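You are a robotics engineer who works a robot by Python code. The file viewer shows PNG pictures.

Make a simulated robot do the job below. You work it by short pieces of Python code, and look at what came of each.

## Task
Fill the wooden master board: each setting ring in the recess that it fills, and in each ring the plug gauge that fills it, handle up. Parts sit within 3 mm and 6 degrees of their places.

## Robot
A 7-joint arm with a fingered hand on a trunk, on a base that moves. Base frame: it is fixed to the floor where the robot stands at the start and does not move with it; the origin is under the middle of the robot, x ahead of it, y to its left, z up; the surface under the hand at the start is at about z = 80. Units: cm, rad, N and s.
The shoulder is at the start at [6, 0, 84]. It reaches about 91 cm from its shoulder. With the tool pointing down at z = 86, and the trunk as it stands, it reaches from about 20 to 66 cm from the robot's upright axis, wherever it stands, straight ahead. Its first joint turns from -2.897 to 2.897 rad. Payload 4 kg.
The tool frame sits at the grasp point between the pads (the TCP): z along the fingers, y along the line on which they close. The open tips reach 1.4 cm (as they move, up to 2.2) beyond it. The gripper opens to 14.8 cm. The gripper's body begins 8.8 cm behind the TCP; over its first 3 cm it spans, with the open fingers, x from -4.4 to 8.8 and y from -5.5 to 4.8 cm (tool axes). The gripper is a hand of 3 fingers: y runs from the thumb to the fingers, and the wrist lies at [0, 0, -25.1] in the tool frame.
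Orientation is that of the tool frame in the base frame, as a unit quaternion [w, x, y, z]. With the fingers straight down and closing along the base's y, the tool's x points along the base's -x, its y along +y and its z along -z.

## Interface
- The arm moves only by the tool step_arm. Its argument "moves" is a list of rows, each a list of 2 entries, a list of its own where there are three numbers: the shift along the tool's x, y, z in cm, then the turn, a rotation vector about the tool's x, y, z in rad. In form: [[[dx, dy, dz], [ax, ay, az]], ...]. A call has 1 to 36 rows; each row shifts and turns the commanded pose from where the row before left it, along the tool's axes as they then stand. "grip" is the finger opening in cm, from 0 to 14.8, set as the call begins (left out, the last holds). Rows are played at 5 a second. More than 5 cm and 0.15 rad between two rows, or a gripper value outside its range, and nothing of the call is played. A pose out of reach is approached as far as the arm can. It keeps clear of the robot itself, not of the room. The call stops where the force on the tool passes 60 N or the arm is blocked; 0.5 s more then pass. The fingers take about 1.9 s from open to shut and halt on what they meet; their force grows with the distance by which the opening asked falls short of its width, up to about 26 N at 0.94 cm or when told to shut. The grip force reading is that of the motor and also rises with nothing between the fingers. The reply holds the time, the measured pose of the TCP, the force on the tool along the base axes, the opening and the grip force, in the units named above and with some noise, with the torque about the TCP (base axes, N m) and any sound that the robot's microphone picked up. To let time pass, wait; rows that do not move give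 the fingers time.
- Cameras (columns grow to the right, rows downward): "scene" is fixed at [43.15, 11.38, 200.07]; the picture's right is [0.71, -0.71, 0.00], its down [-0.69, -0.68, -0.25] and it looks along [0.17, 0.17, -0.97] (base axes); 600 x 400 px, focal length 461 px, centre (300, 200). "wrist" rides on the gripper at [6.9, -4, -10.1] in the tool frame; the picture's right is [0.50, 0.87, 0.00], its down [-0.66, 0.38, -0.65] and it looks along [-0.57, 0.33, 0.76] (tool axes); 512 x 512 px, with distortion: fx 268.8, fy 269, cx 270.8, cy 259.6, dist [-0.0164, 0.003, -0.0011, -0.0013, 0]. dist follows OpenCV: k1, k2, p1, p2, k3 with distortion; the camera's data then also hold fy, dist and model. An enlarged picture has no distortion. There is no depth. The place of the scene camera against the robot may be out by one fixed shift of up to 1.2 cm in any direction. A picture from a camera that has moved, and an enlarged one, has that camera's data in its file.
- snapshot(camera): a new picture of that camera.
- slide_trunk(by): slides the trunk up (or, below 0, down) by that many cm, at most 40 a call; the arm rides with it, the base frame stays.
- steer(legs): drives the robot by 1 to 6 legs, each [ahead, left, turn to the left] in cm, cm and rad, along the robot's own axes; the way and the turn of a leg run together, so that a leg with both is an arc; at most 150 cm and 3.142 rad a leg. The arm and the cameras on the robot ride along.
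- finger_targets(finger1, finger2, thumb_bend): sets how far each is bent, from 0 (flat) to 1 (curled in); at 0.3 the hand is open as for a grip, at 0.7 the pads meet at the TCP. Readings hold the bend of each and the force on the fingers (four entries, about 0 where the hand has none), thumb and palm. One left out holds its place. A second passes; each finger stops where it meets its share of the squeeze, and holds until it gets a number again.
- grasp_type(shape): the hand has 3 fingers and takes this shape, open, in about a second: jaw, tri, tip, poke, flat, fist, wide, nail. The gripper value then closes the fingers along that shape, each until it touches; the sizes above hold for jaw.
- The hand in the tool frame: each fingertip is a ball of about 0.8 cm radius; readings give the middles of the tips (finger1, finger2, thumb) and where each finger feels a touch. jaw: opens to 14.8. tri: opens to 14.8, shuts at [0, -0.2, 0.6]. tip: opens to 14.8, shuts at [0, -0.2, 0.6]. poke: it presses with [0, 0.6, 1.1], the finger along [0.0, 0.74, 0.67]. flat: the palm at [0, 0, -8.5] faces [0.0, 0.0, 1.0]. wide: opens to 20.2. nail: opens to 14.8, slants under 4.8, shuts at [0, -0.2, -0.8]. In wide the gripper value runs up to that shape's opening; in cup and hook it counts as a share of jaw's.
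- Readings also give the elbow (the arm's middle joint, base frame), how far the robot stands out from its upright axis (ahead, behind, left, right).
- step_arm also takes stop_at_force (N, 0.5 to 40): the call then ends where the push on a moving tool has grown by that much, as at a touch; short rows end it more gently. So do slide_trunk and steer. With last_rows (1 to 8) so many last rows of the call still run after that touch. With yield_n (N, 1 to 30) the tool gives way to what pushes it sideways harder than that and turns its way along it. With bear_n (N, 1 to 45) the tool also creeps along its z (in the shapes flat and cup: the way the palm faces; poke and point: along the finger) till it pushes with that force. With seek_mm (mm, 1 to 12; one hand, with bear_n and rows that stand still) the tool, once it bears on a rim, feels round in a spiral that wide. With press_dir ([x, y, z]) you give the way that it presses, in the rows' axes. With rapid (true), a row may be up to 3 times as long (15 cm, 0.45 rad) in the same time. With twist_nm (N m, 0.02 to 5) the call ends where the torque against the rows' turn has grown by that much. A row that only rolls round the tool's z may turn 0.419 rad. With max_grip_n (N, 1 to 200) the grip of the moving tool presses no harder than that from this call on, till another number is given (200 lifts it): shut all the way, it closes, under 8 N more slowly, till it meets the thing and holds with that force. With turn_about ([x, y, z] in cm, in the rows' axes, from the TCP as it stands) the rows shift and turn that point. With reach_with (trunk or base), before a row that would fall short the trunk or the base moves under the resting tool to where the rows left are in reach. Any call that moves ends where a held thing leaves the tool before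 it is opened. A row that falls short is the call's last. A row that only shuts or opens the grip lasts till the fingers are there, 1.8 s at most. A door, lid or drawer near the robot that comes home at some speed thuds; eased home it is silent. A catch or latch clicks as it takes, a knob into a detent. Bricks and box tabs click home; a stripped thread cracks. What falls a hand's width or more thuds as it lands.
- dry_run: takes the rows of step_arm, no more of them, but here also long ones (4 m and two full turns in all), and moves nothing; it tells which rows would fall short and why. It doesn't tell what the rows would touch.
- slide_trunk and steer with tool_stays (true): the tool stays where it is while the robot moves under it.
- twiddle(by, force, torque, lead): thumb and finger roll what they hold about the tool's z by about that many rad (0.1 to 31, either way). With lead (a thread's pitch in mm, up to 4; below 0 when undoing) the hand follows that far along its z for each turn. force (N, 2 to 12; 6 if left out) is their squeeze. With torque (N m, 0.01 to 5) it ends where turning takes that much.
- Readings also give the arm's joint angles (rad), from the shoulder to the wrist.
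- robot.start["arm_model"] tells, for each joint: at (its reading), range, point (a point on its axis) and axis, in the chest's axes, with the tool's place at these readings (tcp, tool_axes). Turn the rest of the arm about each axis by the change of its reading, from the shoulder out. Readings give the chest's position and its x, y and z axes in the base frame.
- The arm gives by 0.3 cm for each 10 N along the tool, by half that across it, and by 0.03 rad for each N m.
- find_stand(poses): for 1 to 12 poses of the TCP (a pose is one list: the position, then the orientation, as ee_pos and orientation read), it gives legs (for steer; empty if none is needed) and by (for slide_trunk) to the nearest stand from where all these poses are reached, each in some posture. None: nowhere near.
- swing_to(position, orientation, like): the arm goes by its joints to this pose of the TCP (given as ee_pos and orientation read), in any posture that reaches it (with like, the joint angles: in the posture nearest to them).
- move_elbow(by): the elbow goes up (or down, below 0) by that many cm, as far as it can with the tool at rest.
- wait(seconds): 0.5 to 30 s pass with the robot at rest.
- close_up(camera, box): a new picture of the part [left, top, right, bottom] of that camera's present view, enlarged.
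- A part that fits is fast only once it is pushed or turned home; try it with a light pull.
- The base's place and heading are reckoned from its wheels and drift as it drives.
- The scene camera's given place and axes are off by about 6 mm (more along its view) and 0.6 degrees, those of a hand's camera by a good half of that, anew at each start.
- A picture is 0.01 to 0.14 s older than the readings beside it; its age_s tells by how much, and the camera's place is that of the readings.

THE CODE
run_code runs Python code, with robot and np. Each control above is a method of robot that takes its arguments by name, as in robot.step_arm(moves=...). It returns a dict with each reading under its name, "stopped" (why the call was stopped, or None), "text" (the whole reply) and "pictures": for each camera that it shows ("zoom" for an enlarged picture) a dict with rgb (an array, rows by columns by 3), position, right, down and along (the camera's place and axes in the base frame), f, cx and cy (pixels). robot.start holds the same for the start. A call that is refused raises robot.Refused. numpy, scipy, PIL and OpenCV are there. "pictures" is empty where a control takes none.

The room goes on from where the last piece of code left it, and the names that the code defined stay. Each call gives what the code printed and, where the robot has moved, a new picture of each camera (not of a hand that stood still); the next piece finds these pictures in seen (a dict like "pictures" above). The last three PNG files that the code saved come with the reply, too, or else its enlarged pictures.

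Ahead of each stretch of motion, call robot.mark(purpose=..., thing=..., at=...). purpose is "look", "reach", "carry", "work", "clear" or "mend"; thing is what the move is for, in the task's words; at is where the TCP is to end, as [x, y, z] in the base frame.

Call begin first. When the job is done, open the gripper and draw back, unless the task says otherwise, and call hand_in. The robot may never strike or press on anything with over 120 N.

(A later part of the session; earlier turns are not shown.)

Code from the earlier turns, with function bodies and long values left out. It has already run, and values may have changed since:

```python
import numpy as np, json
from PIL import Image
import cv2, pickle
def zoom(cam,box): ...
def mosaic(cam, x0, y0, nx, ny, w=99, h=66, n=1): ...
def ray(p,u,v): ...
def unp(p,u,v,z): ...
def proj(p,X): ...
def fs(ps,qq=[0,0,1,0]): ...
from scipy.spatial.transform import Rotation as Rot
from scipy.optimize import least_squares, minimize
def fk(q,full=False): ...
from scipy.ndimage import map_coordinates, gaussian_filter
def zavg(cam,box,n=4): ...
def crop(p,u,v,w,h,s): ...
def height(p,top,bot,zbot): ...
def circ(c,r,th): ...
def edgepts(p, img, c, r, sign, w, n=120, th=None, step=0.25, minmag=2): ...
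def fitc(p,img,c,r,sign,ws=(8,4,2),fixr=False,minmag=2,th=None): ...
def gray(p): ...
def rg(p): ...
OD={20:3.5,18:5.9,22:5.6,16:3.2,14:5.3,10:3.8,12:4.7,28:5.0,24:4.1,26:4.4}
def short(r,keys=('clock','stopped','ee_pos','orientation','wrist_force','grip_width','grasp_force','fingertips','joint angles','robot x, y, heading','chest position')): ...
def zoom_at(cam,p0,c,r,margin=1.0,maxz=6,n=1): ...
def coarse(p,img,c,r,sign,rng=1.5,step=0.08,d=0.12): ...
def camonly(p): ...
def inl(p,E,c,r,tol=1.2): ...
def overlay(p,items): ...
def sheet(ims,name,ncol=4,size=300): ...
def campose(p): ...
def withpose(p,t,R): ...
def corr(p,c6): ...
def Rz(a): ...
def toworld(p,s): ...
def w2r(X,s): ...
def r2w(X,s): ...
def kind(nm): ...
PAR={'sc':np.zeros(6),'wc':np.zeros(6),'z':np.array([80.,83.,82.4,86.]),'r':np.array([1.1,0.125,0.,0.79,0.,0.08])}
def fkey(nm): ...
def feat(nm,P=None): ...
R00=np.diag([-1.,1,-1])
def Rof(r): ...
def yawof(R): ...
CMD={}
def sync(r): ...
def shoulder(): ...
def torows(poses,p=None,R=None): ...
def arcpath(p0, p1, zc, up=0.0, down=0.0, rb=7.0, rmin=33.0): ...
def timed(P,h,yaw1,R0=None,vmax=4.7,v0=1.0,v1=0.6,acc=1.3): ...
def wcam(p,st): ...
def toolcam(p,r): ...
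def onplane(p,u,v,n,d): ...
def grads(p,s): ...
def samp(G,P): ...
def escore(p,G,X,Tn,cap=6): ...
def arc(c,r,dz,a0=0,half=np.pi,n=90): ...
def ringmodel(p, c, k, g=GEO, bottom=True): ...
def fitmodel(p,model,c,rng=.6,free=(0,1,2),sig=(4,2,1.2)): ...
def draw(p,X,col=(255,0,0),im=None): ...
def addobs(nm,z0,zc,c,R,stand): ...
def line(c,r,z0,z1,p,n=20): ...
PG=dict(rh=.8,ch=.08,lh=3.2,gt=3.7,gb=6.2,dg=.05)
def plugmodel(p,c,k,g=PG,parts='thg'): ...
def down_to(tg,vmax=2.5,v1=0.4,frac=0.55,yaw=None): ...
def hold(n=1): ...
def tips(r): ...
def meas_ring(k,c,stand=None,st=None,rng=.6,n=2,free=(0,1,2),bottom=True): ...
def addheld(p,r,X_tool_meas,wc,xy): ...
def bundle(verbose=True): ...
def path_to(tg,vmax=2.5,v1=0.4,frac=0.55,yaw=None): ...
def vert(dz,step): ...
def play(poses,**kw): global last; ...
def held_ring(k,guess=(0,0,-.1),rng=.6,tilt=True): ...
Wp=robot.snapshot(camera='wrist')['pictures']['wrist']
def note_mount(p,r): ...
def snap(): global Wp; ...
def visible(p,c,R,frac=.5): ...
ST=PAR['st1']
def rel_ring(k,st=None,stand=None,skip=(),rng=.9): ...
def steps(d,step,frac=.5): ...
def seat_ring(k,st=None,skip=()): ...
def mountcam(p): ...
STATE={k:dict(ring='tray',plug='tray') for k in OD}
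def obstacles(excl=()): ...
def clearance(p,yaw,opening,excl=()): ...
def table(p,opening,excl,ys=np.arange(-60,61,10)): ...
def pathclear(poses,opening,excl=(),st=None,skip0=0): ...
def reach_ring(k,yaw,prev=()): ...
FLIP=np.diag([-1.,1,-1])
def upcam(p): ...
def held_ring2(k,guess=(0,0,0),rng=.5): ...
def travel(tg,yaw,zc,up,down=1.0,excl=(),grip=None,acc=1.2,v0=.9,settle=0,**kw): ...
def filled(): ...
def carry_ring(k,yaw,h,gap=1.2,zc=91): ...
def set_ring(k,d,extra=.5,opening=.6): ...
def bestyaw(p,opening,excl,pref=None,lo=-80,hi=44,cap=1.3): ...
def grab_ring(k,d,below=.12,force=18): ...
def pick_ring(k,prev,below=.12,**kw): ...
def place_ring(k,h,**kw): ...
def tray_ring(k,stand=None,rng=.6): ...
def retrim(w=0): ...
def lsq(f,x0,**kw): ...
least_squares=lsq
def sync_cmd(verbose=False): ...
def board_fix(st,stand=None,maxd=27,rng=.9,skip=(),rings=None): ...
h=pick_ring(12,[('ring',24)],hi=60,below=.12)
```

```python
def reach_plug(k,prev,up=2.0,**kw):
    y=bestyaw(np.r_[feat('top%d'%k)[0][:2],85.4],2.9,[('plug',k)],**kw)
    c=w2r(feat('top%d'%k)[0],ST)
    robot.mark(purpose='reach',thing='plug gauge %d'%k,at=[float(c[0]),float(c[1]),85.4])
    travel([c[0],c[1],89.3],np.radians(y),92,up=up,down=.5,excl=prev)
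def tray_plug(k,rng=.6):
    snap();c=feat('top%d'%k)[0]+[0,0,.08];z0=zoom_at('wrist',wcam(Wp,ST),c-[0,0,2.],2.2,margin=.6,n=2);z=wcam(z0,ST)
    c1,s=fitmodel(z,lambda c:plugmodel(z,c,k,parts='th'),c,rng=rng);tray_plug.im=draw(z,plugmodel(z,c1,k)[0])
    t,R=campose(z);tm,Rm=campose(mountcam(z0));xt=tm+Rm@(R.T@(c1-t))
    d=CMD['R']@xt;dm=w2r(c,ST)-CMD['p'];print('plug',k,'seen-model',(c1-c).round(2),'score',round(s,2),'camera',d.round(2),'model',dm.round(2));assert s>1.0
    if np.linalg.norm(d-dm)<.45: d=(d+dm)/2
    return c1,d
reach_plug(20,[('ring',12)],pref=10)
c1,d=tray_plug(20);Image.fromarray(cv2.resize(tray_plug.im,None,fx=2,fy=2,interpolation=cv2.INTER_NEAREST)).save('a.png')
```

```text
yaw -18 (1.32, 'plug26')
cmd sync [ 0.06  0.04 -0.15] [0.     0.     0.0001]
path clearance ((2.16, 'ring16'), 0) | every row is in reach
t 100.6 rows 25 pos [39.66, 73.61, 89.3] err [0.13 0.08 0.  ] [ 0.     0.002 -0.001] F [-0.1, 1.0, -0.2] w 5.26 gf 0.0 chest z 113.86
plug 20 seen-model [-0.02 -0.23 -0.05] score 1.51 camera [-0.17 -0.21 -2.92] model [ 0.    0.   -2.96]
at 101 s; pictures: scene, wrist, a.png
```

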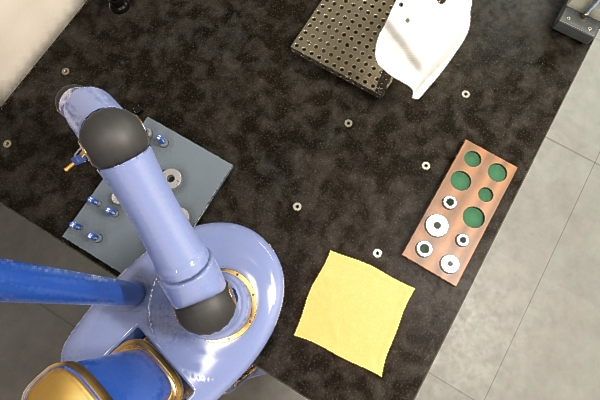

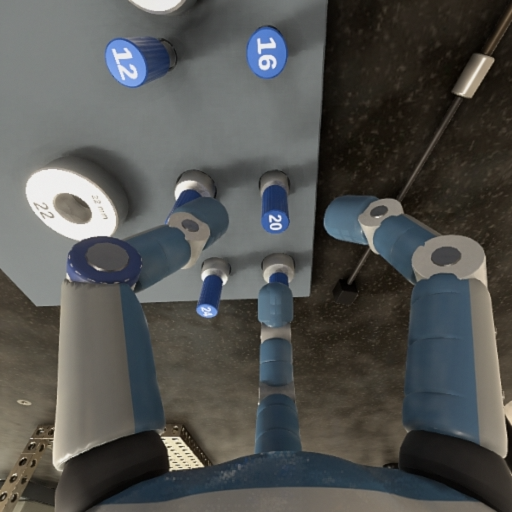

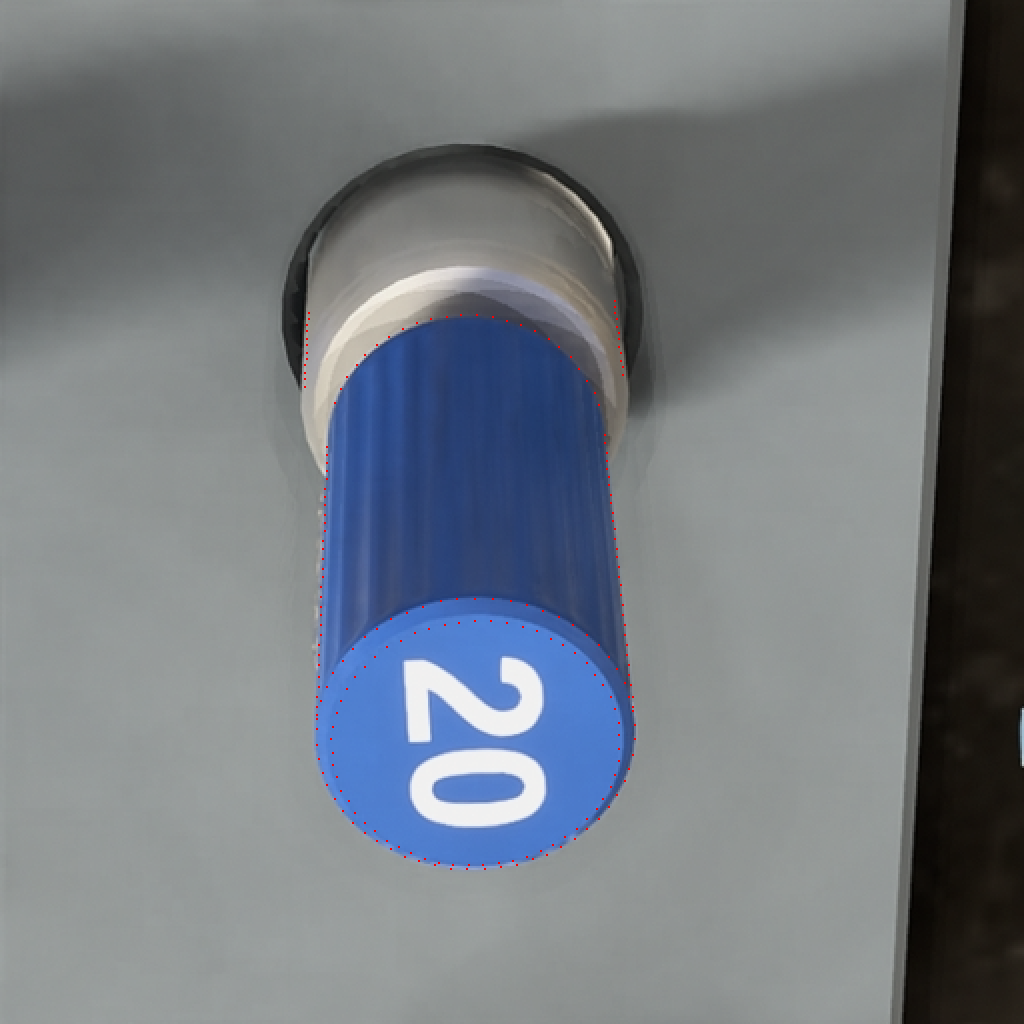

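```python
PG['ch']=.06
def held_plug(k,guess=(0,0,-1.0),rng=.5,parts='thg',n=2,tilt0=(0,0)):
    c=FLIP@np.array(guess,float);z0=zoom_at('wrist',upcam(Wp),c-[0,0,2.3],2.5,margin=.5,n=n);z=upcam(z0)
    c1,s=fitmodel(z,lambda c:plugmodel(z,c,k,parts='t'),c,rng=rng);tl=np.array(tilt0,float)
    def pts(c,tl):
        M=Rot.from_rotvec([tl[0],tl[1],0]).as_matrix();pc=withpose(z,M.T@(z['position']-c)+c,np.eye(3));X,Tn=plugmodel(pc,c,k,parts=parts);return (X-c)@M.T+c,Tn@M.T
    G=grads(z,3);g=np.arange(-.12,.121,.015);tl=np.array(max((escore(z,G,*pts(c1,(a,b))).mean(),a,b) for a in g for b in g)[1:])
    for sg in(3,1.8,1.1):
        G=grads(z,sg);c0=c1.copy();v=c0-z['position'];v/=-v[2]
        mod=lambda x:pts(c0+[x[0],x[1],0]+v*x[2]*3,x[3:]*.4)
        x0=np.r_[0,0,0,tl/.4];o=minimize(lambda x:-escore(z,G,*mod(x)).mean(),x0,method='Nelder-Mead',options=dict(initial_simplex=np.vstack([x0,x0+np.eye(5)*.01*sg]),xatol=5e-4,fatol=1e-4,maxfev=1200))
        c1=c0+[o.x[0],o.x[1],0]+v*o.x[2]*3;tl=o.x[3:]*.4;s=-o.fun
    ax=FLIP@Rot.from_rotvec([*tl,0]).apply([0,0,-1.]);held_plug.im=draw(z,pts(c1,tl)[0]);held_plug.z=z;held_plug.c=c1;held_plug.tl=tl
    print('held plug',k,'top in tool',(FLIP@c1).round(3),'axis',ax.round(3),'score',round(s,2));return FLIP@c1,ax,s
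def big(im,name='a.png',s=2): Image.fromarray(cv2.resize(im,None,fx=s,fy=s,interpolation=cv2.INTER_NEAREST)).save(name)
def grab_plug(k,d,below=1.0,force=16):
    r=play(path_to(CMD['p']+d-[0,0,below],vmax=1.5,v1=.25,frac=.5),grip=2.9)
    snap();h,ax,s=held_plug(k);assert np.hypot(*h[:2])<.45 and abs(h[2]+below)<.5
    r=play(hold(1),grip=0,max_grip_n=force);tips(r)
    snap();return held_plug(k,h)
h,ax,s=grab_plug(20,d);big(held_plug.im)
```

```text
t 101.9 rows 4 pos [39.38, 73.61, 85.3] err [-0.07  0.18 -0.06] [ 0.002  0.002 -0.001] F [0.0, 0.1, -0.5] w 2.96 gf 0.1 chest z 113.86
held plug 20 top in tool [-0.095 -0.168 -1.063] axis [-0.008  0.004  1.   ] score 1.73
t 103.3 rows 1 pos [39.37, 73.6, 85.28] err [-0.08  0.17 -0.08] [0.002 0.002 0.001] F [0.7, 1.0, -0.2] w 1.05 gf 11.6 chest z 113.85
   > mean force: [0.14, 0.0, 0.39]
   > touch: [[0.7, 0.53, 0.53], [-0.75, 0.51, 0.58], [-0.01, -0.69, 0.6]]
tips [[1.26, 0.76, 0.67], [-1.25, 0.72, 0.62], [0.04, -1.23, 0.64]] centre [0.014 0.155] dia 1.17 forces [10.3, 10.8, 0.0, 0.0, 10.5, 0.0]
held plug 20 top in tool [-0.121 -0.064 -1.07 ] axis [ 0.005 -0.001  1.   ] score 1.16
at 103 s; pictures: scene, wrist, a.png
```

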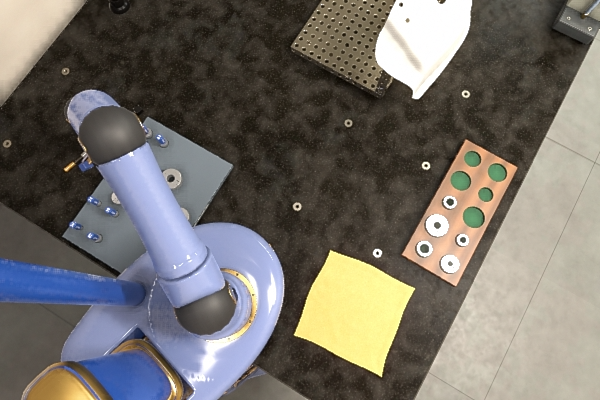

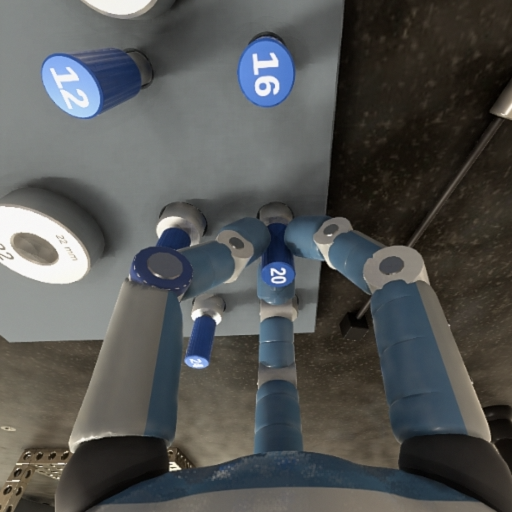

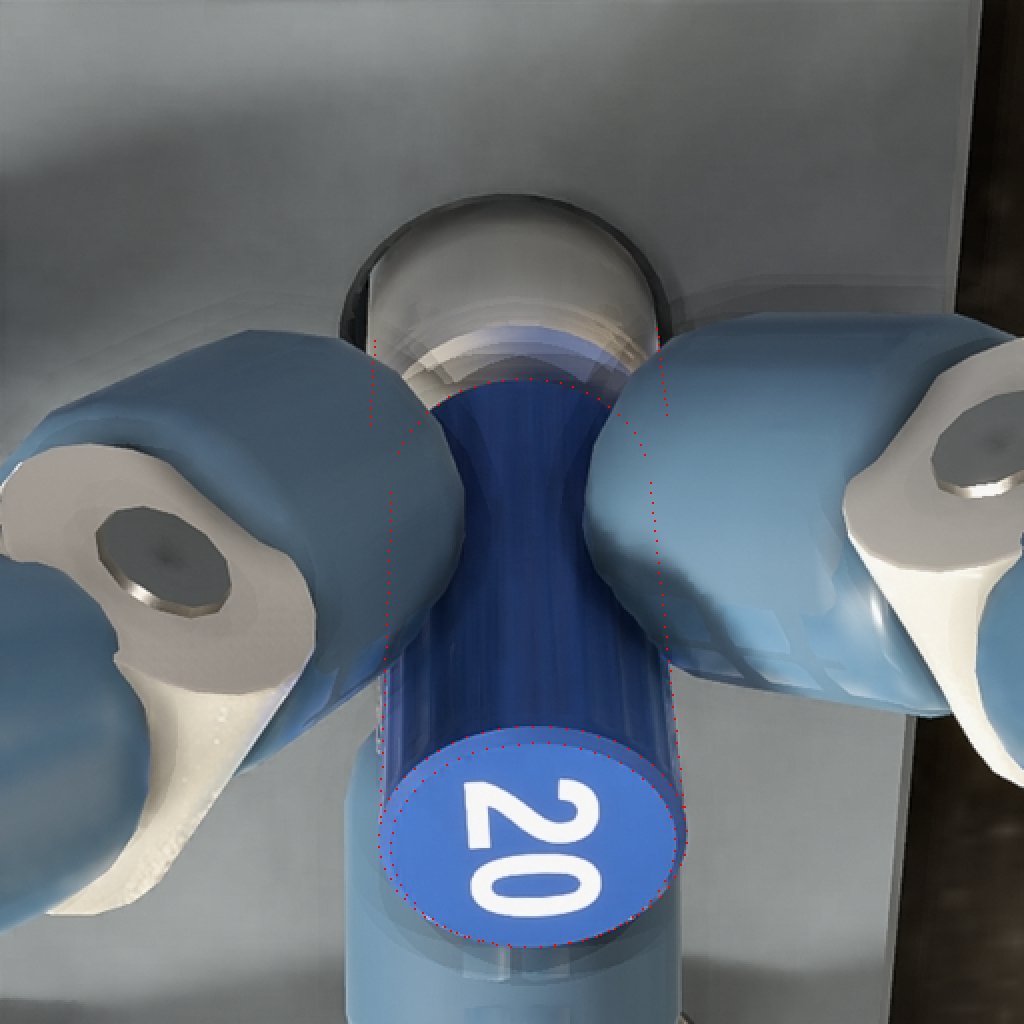

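```python
def carry_plug(k,h,gap=1.2,**kw):
    y=bestyaw(np.r_[feat('rec%d'%k)[0][:2],86.3],2.6,[('plug',k),('ring',k)],**kw)
    c=w2r(feat('rec%d'%k)[0],ST);o=Rz(np.radians(y))@R00@h
    robot.mark(purpose='carry',thing='plug gauge %d'%k,at=[float(c[0]),float(c[1]),86.4])
    r=travel([c[0]-o[0],c[1]-o[1],c[2]+1.09+gap+PG['gb']+h[2]],np.radians(y),94.5,up=5.5,down=2.5,excl=[('plug',k)],acc=.9,v0=.6,settle=1);tips(r)
    assert not r['stopped']
carry_plug(20,h,gap=1.5)
snap();h,ax,s=held_plug(20,h,parts='th');big(held_plug.im)
```

```text
yaw -18 (3.21, 'ring18')
path clearance ((2.05, 'plug26'), 0) | every row is in reach
t 108.9 rows 27 pos [90.82, 3.91, 89.64] err [ 0.11 -0.18 -0.23] [0.003 0.004 0.001] F [-0.3, 0.4, -0.1] w 1.03 gf 16.1 chest z 113.86
   > touch: [[0.75, 0.54, 0.5], [-0.77, 0.57, 0.67], [0.0, -0.64, 0.47]]
tips [[1.05, 0.76, 0.54], [-1.14, 0.55, 0.57], [-0.01, -1.19, 0.53]] centre [0.012 0.061] dia 0.9 forces [14.7, 15.2, 0.0, 0.1, 13.2, 0.0]
held plug 20 top in tool [-0.17   0.01  -1.121] axis [ 0.01  -0.012  1.   ] score 1.39
at 109 s; pictures: scene, wrist, a.png
```

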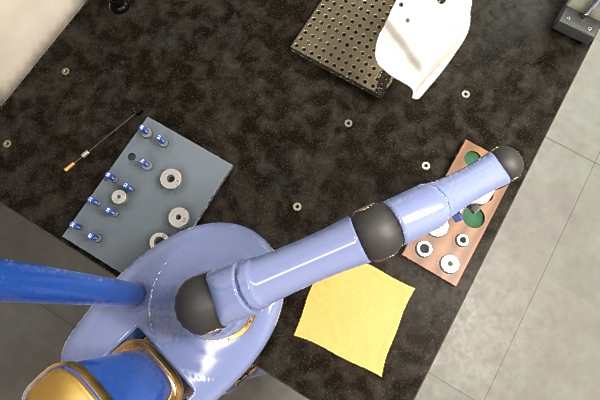

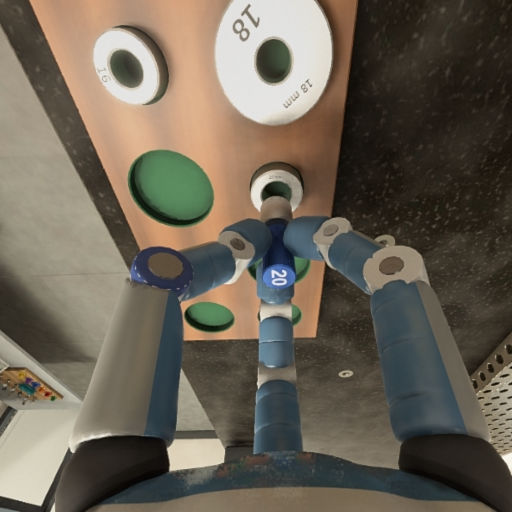

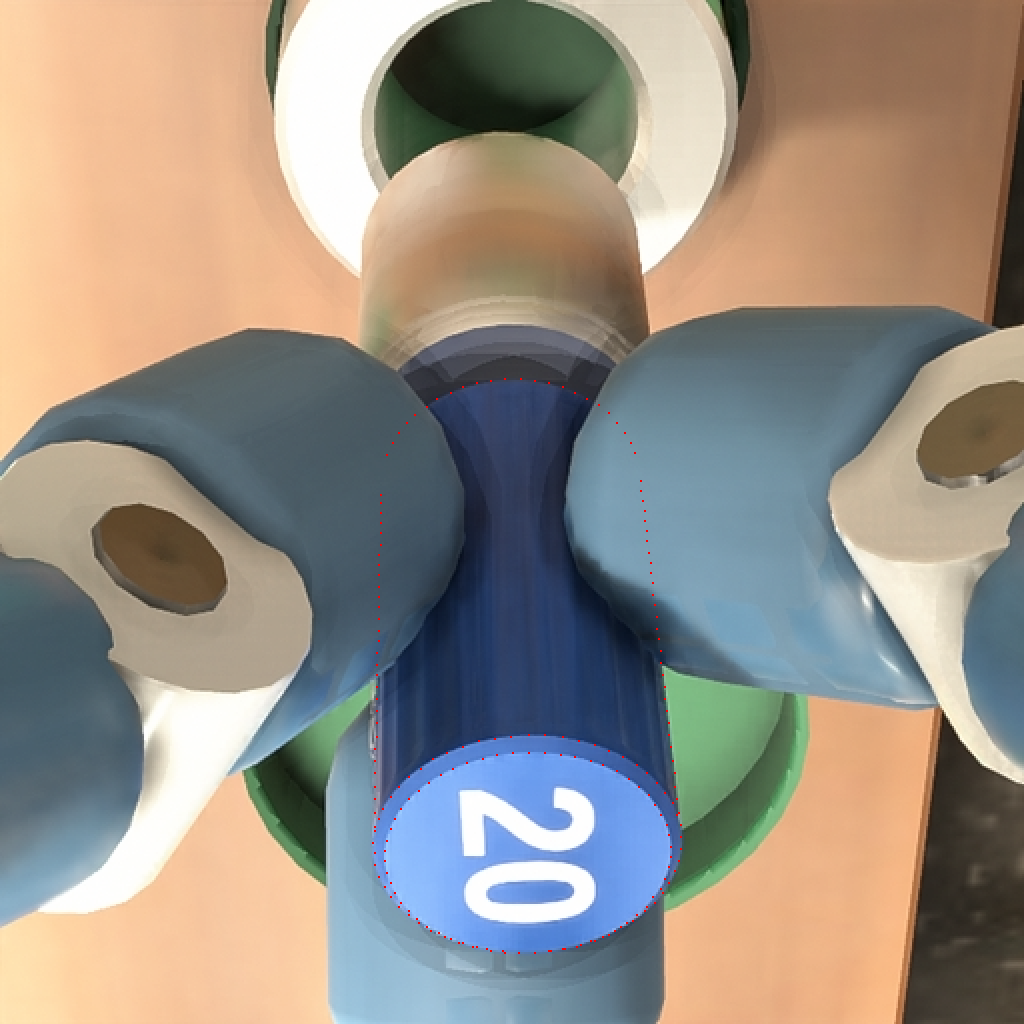

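```python
z=held_plug.z;c=held_plug.c;tl=held_plug.tl;G=grads(z,1.2)
def pts_(k,g,parts,c,tl,z):
    M=Rot.from_rotvec([tl[0],tl[1],0]).as_matrix();pc=withpose(z,M.T@(z['position']-c)+c,np.eye(3));X,Tn=plugmodel(pc,c,k,g=g,parts=parts);return (X-c)@M.T+c,Tn@M.T
res=[]
for gb in np.arange(5.4,6.8,.02):
    for dg in np.arange(0,.1,.005):
        res.append((escore(z,G,*pts_(20,dict(PG,gb=gb,dg=dg),'b',c,tl,z)).mean(),gb,dg))
print(np.round(sorted(res)[::-1][:6],3))
_,gb,dg=max(res);PG.update(gb=gb,dg=dg)
h,ax,s=held_plug(20,h,parts='thb');big(held_plug.im)
def rel_plug(k,h):
    snap();h,ax,s=held_plug(k,h,parts='thb',rng=.3);assert s>.9
    rc=feat('rec%d'%k)[0]+[0,0,1.09];z0=zoom_at('wrist',wcam(Wp,ST),rc,OD[k]/2,margin=.9,n=2);z=wcam(z0,ST)
    c1,s2=fitmodel(z,lambda c:ringmodel(z,c,k,bottom=False),rc,rng=.7)
    t,R=campose(z);tm,Rm=campose(mountcam(z0));xt=tm+Rm@(R.T@(c1-t));tip=h+ax*(PG['gb']+.1)
    Rt=R@Rm.T;d=(Rt@(xt-tip))@Rz(ST[2]);axw=(Rt@ax)@Rz(ST[2])
    rel_plug.ims=[held_plug.im,draw(z,ringmodel(z,c1,k,bottom=False)[0])]
    print('ring seen-model',(c1-rc).round(2),'score',round(s2,2),'need (tip to ring top)',d.round(3),'plug axis',axw.round(3));assert s2>.8
    return d,axw,h,tip
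d,axw,h,tip=rel_plug(20,h);big(np.hstack(rel_plug.ims),s=1.5)
```

```text
[[1.537 5.94  0.035]
 [1.529 5.92  0.03 ]
 [1.527 5.92  0.035]
 [1.523 5.94  0.04 ]
 [1.518 5.9   0.025]
 [1.51  5.94  0.03 ]]
held plug 20 top in tool [-0.173  0.01  -1.119] axis [ 0.01  -0.011  1.   ] score 1.43
held plug 20 top in tool [-0.174  0.012 -1.119] axis [ 0.01  -0.012  1.   ] score 1.43
ring seen-model [-0.01 -0.11 -0.01] score 1.44 need (tip to ring top) [-0.136  0.049 -1.518] plug axis [-0.016 -0.006 -1.   ]
at 109 s; pictures: a.png
```

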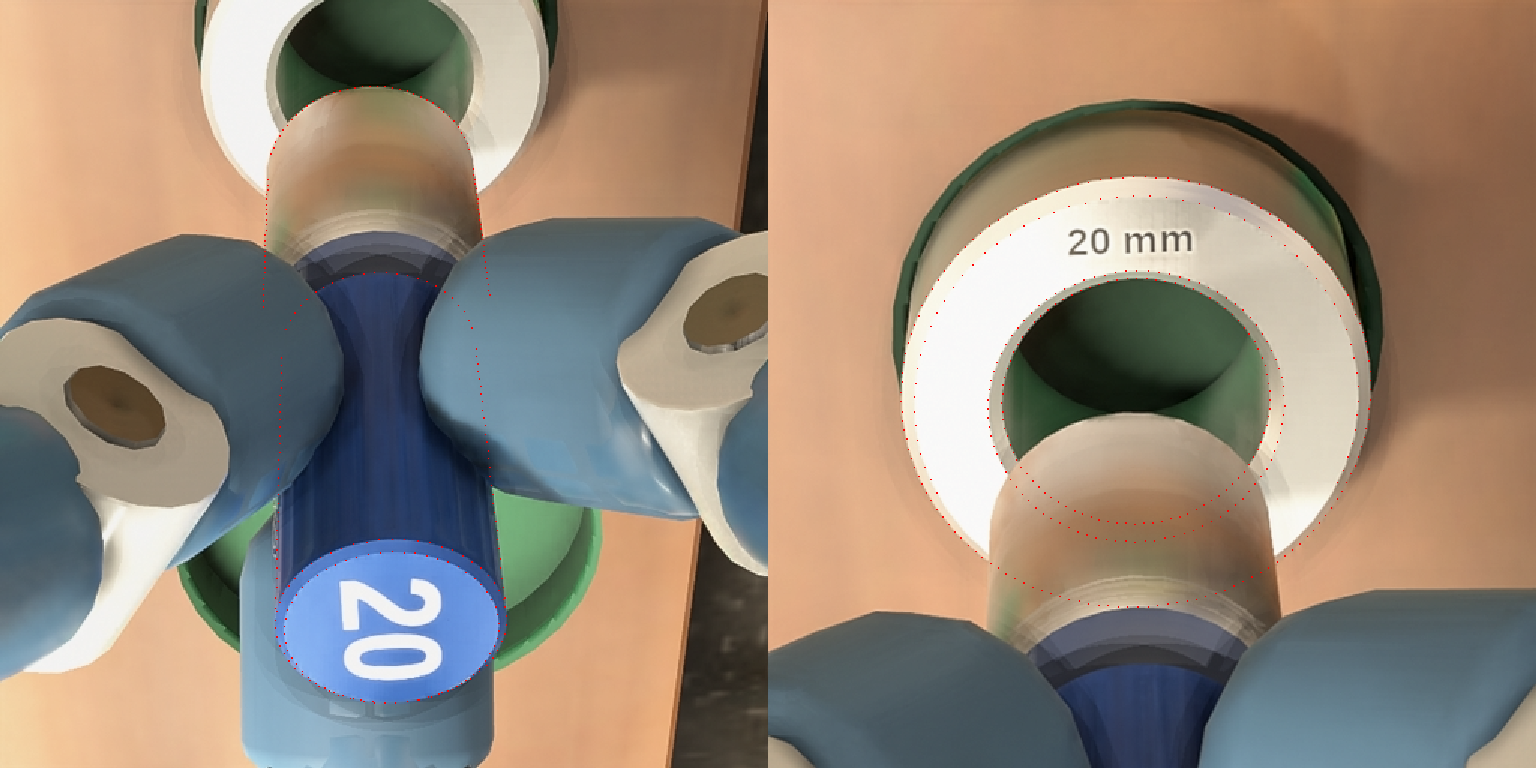

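```python
def ins_path(d,axw,tip,depth=2.25,step=.4):
    tot=-d[2]+depth;n=int(np.ceil(tot/step));R0=CMD['R'].copy();t0=CMD['p']+R0@tip
    w=np.cross(axw,[0,0,-1.]);w=w*(0.8 if np.linalg.norm(w)>.022 else 0);out=[]
    for i in range(n):
        dz=tot*(i+1)/n;f=min(dz/max(-d[2]-.5,.3),1);R=Rot.from_rotvec(w*f).as_matrix()@R0
        out.append((t0+[d[0]*f,d[1]*f,-dz]-R@tip,R))
    return out
def plug_depth(k,h):
    snap();h,ax,s=held_plug(k,h,parts='th',rng=.3)
    rc=feat('rec%d'%k)[0]+[0,0,1.09];z0=zoom_at('wrist',wcam(Wp,ST),rc,OD[k]/2,margin=.9,n=2);z=wcam(z0,ST)
    c1,s2=fitmodel(z,lambda c:ringmodel(z,c,k,bottom=False),rc,rng=.6)
    t,R=campose(z);tm,Rm=campose(mountcam(z0));Rt=R@Rm.T;top=t+Rt@(h-tm)
    plug_depth.ims=[held_plug.im,draw(z,ringmodel(z,c1,k,bottom=False)[0])]
    print('plug top minus ring top',(top-c1).round(3),'axis',(Rt@ax).round(3),'ring score',round(s2,2),'ring seen-model',(c1-rc).round(2));return top-c1,h
z_0=CMD['p'][2]
r=play(ins_path(d,axw,tip),stop_at_force=5);print('went',z_0-CMD['p'][2])
e,h=plug_depth(20,h);big(np.hstack(plug_depth.ims),s=1.5)
```

```text
t 111.4 rows 10 pos [90.6, 4.25, 86.12] err [0.03 0.12 0.02] [0.002 0.002 0.001] F [-0.1, -1.2, 1.8] w 1.04 gf 11.1 chest z 113.86
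   > touch: [[0.76, 0.47, 0.48], [-0.62, 0.51, 0.56], [-0.01, -0.71, 0.66]]
went 3.7678475152700344
held plug 20 top in tool [-0.139  0.014 -1.136] axis [-0.007 -0.018  1.   ] score 1.42
plug top minus ring top [0.559 0.388 4.115] axis [-0.    -0.017 -1.   ] ring score 0.73 ring seen-model [-0.57 -0.3  -0.03]
at 111 s; pictures: scene, wrist, a.png
```

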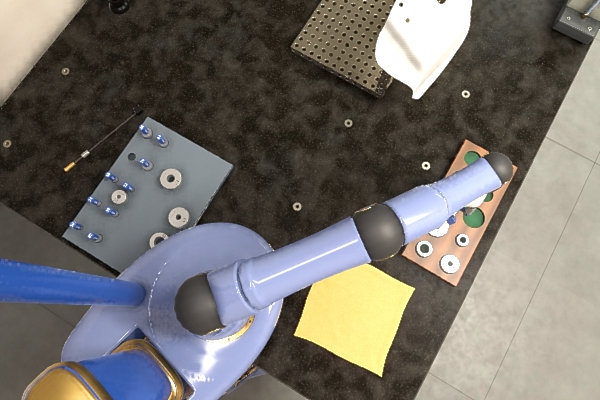

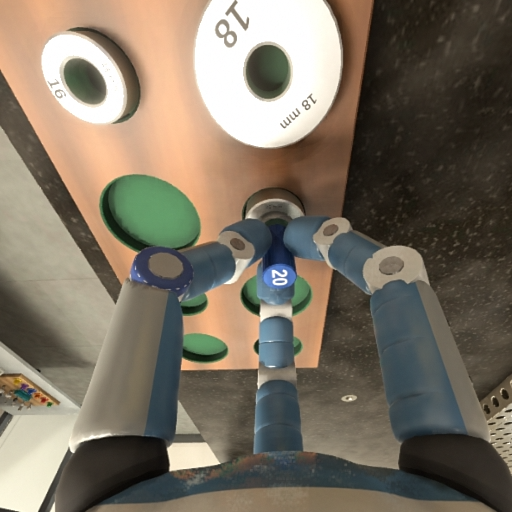

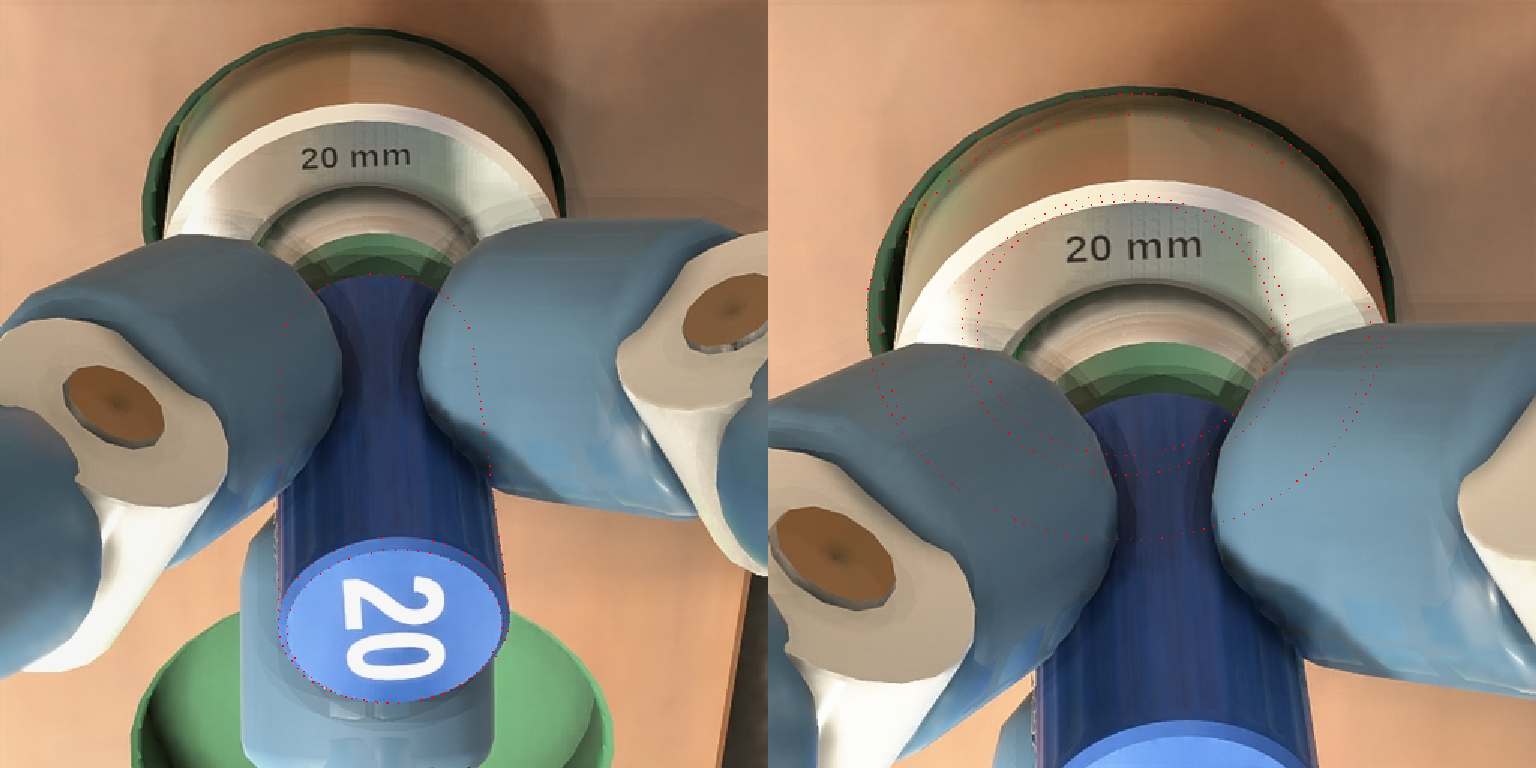

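```python
def plug_depth(k,h):
    snap();h,ax,s=held_plug(k,h,parts='th',rng=.3)
    rc=feat('rec%d'%k)[0]+[0,0,1.09];z0=zoom_at('wrist',wcam(Wp,ST),rc,OD[k]/2,margin=.9,n=2);z=wcam(z0,ST)
    t,R=campose(z);tm,Rm=campose(mountcam(z0));Rt=R@Rm.T;top=t+Rt@(h-tm);tipw=top+Rt@ax*4.5
    c1,s2=fitmodel(z,lambda c:ringmodel(z,c,k,bottom=False),np.r_[tipw[:2],rc[2]],rng=.2)
    plug_depth.ims=[held_plug.im,draw(z,ringmodel(z,c1,k,bottom=False)[0])]
    print('plug top minus ring top',(top-c1).round(3),'axis',(Rt@ax).round(3),'ring score',round(s2,2),'ring seen-model',(c1-rc).round(2));return top-c1,h
def release_plug(k,h):
    robot.mark(purpose='clear',thing='plug gauge %d'%k,at=[float(v) for v in CMD['p']])
    r=play(hold(1),grip=2.9);e,h=plug_depth(k,h);big(np.hstack(plug_depth.ims),s=1.2)
    if abs(e[2]-4.05)<.2: STATE[k]['plug']='board'
    else: print('CHECK')
release_plug(20,h)
```

```text
t 112.6 rows 1 pos [90.61, 4.28, 86.08] err [ 0.04  0.15 -0.02] [0.002 0.002 0.001] F [0.4, 0.4, 0.0] w 3.03 gf 0.1 chest z 113.86
   > mean force: [-0.28, -0.97, 1.05]
held plug 20 top in tool [-0.137 -0.166 -1.168] axis [-0.01   0.004  1.   ] score 1.97
plug top minus ring top [0.009 0.012 3.99 ] axis [ 0.009  0.003 -1.   ] ring score 1.22 ring seen-model [-0.07 -0.06  0.09]
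at 113 s; pictures: scene, wrist, a.png
```

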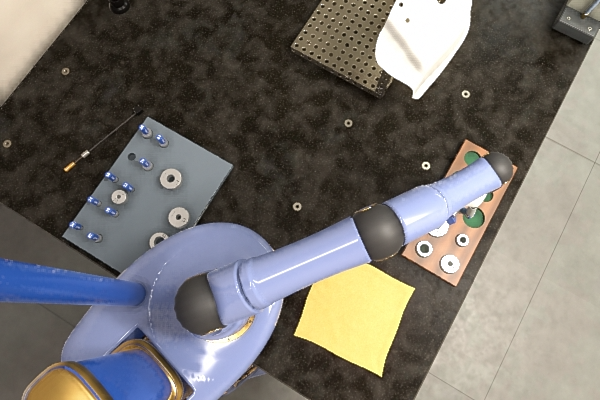

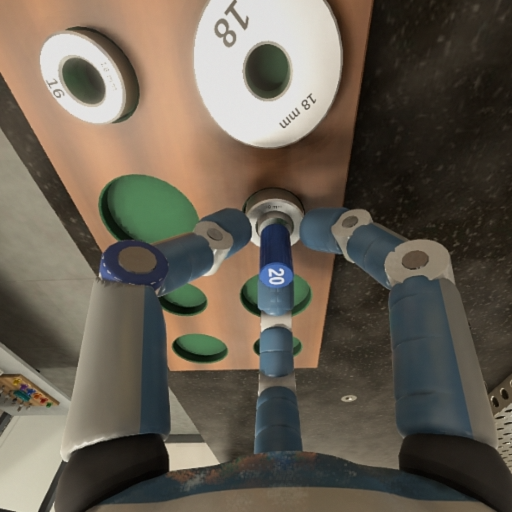

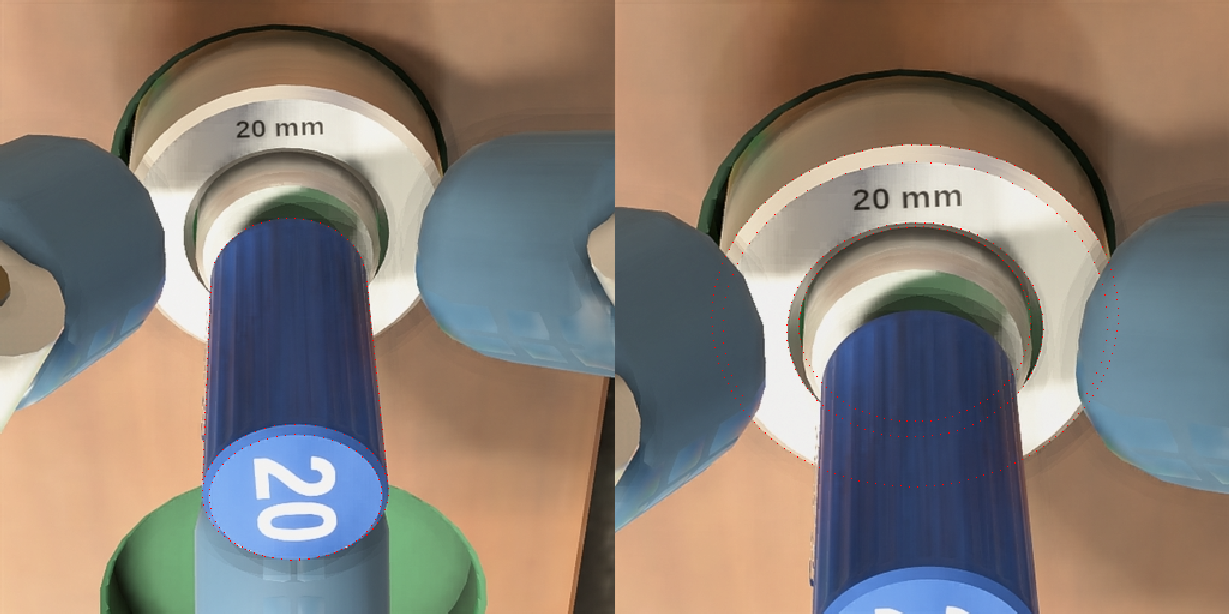

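```python
PG['gb']=5.91
def fetch_plug(k,prev,force=16,**kw):
    y=bestyaw(np.r_[feat('top%d'%k)[0][:2],85.4],2.9,[('plug',k)],**kw)
    c=w2r(feat('top%d'%k)[0],ST)+[-.05,-.1,0]
    robot.mark(purpose='reach',thing='plug gauge %d'%k,at=[float(c[0]),float(c[1]),85.35])
    r=travel([c[0],c[1],85.35],np.radians(y),92.5,up=3.6,down=4.,excl=list(prev)+[('plug',k)]);assert not r['stopped']
    snap();h,ax,s=held_plug(k);assert np.hypot(*h[:2])<.5 and abs(h[2]+1)<.5 and s>1.1
    r=play(hold(1),grip=0,max_grip_n=force);tips(r)
    snap();h,ax,s=held_plug(k,h,parts='th');big(held_plug.im,s=1);return h
def place_plug(k,h,**kw):
    carry_plug(k,h,gap=1.3,**kw)
    d,axw,h,tip=rel_plug(k,h);big(np.hstack(rel_plug.ims),'b.png',s=1.2)
    assert np.hypot(*d[:2])<.6 and -2<d[2]<-.6 and np.hypot(*axw[:2])<.09
    z_0=CMD['p'][2];r=play(ins_path(d,axw,tip),stop_at_force=5);dep=z_0-CMD['p'][2]+d[2];print('depth',round(dep,2))
    if dep>1.75: release_plug(k,h)
    else: print('NOT DOWN')
    return h
h=fetch_plug(16,[('plug',20)])
```

```text
yaw -50 (1.3, 'ring10')
cmd sync [-0.04  0.06 -0.11] [ 0.0001  0.0003 -0.0001]
path clearance ((1.16, 'ring10'), 24) | every row is in reach
t 118.0 rows 25 pos [32.09, 71.62, 85.32] err [-0.03  0.15 -0.03] [-0.001  0.003 -0.001] F [-1.1, 0.1, -0.2] w 3.05 gf 0.0 chest z 113.86
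held plug 16 top in tool [-0.211 -0.136 -0.995] axis [-0.007  0.01   1.   ] score 2.05
t 119.3 rows 1 pos [32.1, 71.62, 85.32] err [-0.02  0.15 -0.03] [-0.001  0.003 -0.001] F [0.7, -0.3, 0.0] w 1.35 gf 11.1 chest z 113.85
   > mean force: [0.28, -0.12, 0.0]
   > touch: [[0.68, 0.34, 0.5], [-0.8, 0.35, 0.61], [0.01, -0.82, 0.47]]
tips [[1.18, 0.76, 0.47], [-1.11, 0.69, 0.51], [0.0, -1.4, 0.47]] centre [ 0.058 -0.029] dia 1.14 forces [7.7, 8.1, 0.0, 0.1, 8.3, 0.0]
held plug 16 top in tool [-0.065 -0.259 -1.05 ] axis [-0.023  0.03   0.999] score 1.63
at 119 s; pictures: scene, wrist, a.png
```

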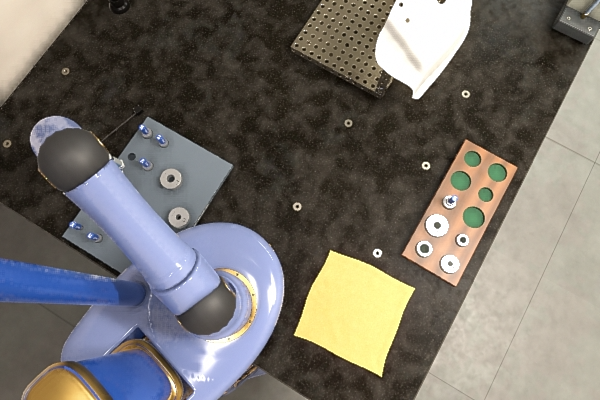

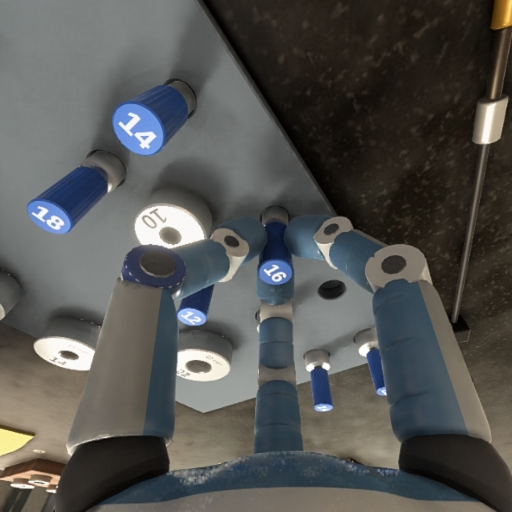

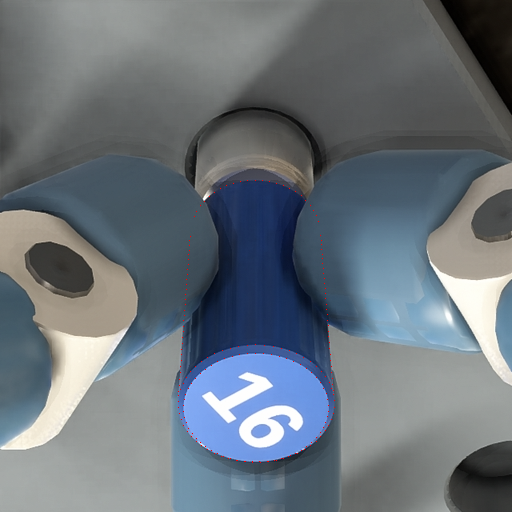

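```python
h=place_plug(16,h)
```

```text
yaw -50 (2.4, 'ring18')
path clearance ((2.31, 'ring10'), 0) | every row is in reach
t 125.5 rows 29 pos [85.77, -4.79, 89.33] err [ 0.04 -0.07 -0.07] [-0.001  0.003 -0.001] F [-0.2, 0.7, -0.7] w 1.38 gf 11.3 chest z 113.86
   > touch: [[0.79, 0.28, 0.53], [-0.63, 0.26, 0.52], [0.12, -0.8, 0.52]]
tips [[1.18, 0.68, 0.49], [-1.04, 0.65, 0.54], [0.0, -1.31, 0.51]] centre [ 0.079 -0.012] dia 1.0 forces [9.6, 9.5, 0.0, 0.1, 9.9, 0.0]
held plug 16 top in tool [-0.045 -0.223 -1.092] axis [-0.003  0.025  1.   ] score 1.49
ring seen-model [-0.28 -0.08 -0.06] score 1.56 need (tip to ring top) [-0.506 -0.036 -1.267] plug axis [ 0.019  0.013 -1.   ]
t 128.3 rows 9 pos [85.51, -4.74, 86.14] err [ 0.21 -0.04  0.  ] [ 0.001 -0.004  0.001] F [0.4, -0.1, 1.5] w 1.41 gf 15.8 chest z 113.85
   > touch: [[0.82, 0.32, 0.49], [-0.72, 0.26, 0.53], [0.12, -0.81, 0.47]]
   > stopped in row 9: the force on the tool changed by as much as was asked; the commanded pose now lies on the row's line, as far along as the tool got
depth 1.99
t 129.5 rows 1 pos [85.51, -4.74, 86.09] err [ 0.21 -0.04 -0.05] [ 0.001 -0.004  0.001] F [0.2, -0.2, 0.2] w 3.05 gf 0.1 chest z 113.86
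   > mean force: [-0.18, 0.17, 0.99]
held plug 16 top in tool [-0.052 -0.222 -1.161] axis [-0.009  0.022  1.   ] score 1.98
plug top minus ring top [0.011 0.017 3.999] axis [ 0.009 -0.005 -1.   ] ring score 1.19 ring seen-model [-0.46 -0.13 -0.02]
at 130 s; pictures: scene, wrist, b.png, a.png
```

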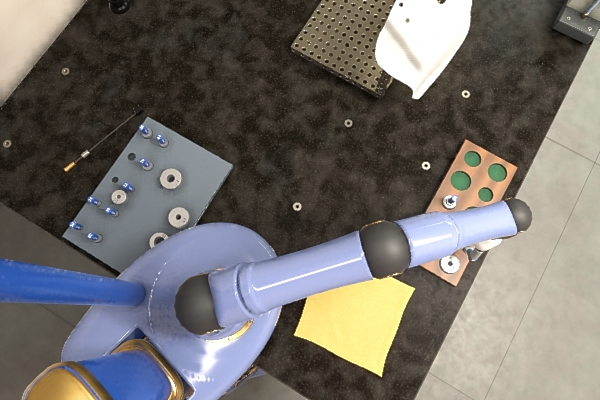

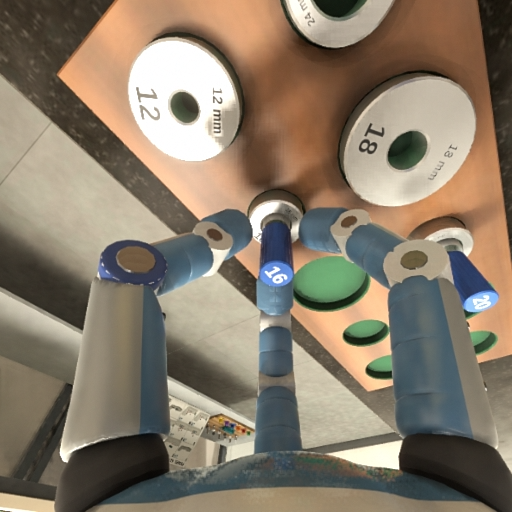

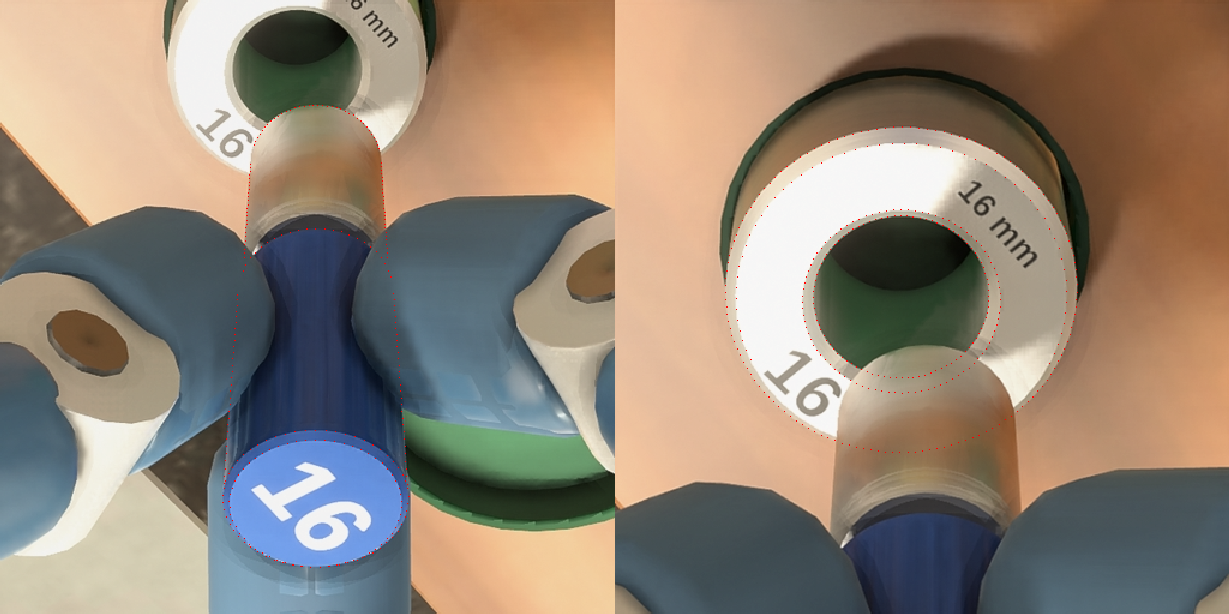

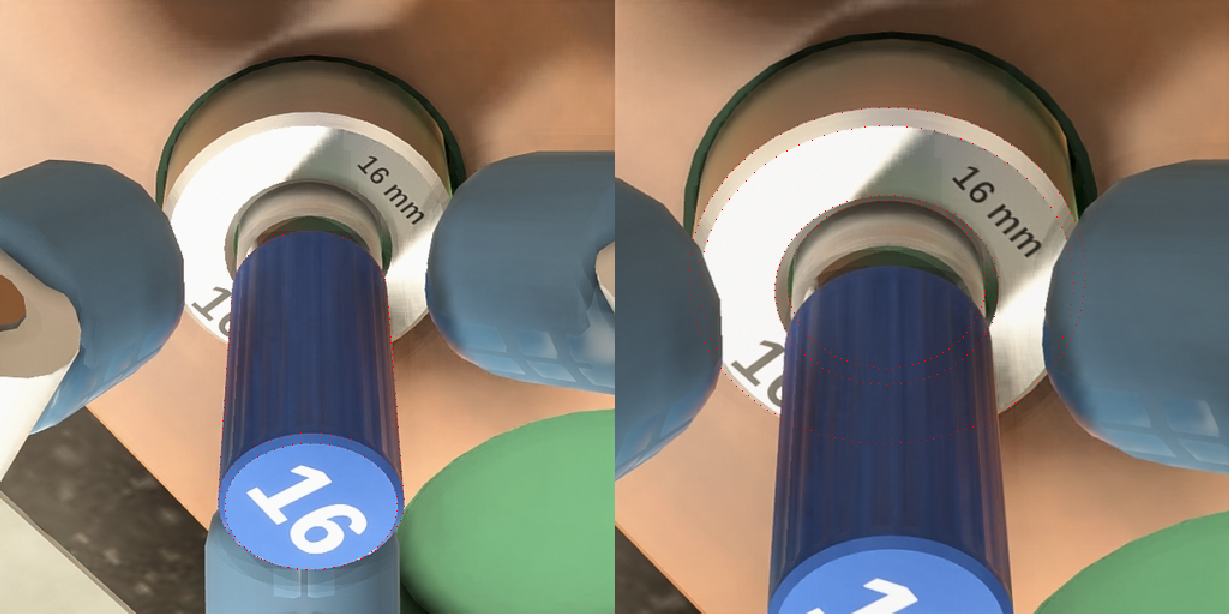

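```python
h=fetch_plug(18,[('plug',16)])
def scene_board():
    S=robot.snapshot(camera='scene')['pictures']['scene'];sc=corr(S,PAR['sc']);out={}
    for k in OD:
        if STATE[k]['ring']=='tray':
            c,R=feat('rec%d'%k);z=corr(zoom_at('scene',sc,c,R,n=2),PAR['sc']);c1,R1,e,n,E=fitc(z,rg(z),c,R,1,ws=(6,3,2));out[k]=((c1-c)[:2].round(3).tolist(),int(n))
    print(out)
scene_board();big(held_plug.im,s=1)
```

```text
yaw -72 (0.93, 'ring10')
path clearance ((0.92, 'ring10'), 26) | every row is in reach
t 135.3 rows 27 pos [26.13, 64.22, 85.43] err [-0.04  0.06  0.08] [-0.004  0.001  0.005] F [0.0, -1.2, -0.4] w 3.06 gf 0.0 chest z 113.86
held plug 18 top in tool [-0.029 -0.124 -0.871] axis [-0.     0.008  1.   ] score 1.83
t 136.6 rows 1 pos [26.13, 64.23, 85.39] err [-0.04  0.07  0.04] [-0.003  0.002  0.005] F [0.5, 0.1, -1.0] w 1.5 gf 11.6 chest z 113.85
   > mean force: [0.02, 0.17, 0.36]
   > touch: [[0.61, 0.32, 0.47], [-0.64, 0.23, 0.47], [-0.01, -0.81, 0.52]]
tips [[1.01, 0.58, 0.51], [-1.16, 0.55, 0.46], [0.01, -1.36, 0.52]] centre [-0.066 -0.093] dia 0.94 forces [9.4, 8.7, 0.0, 0.1, 8.7, 0.1]
held plug 18 top in tool [-0.151 -0.281 -0.914] axis [0.012 0.035 0.999] score 1.63
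{22: ([-0.029, 0.023], 120), 14: ([-0.006, 0.012], 120), 10: ([-0.025, 0.009], 120), 28: ([-0.022, -0.014], 120), 26: ([0.0, -0.007], 120)}
at 137 s; pictures: scene, wrist, a.png
```

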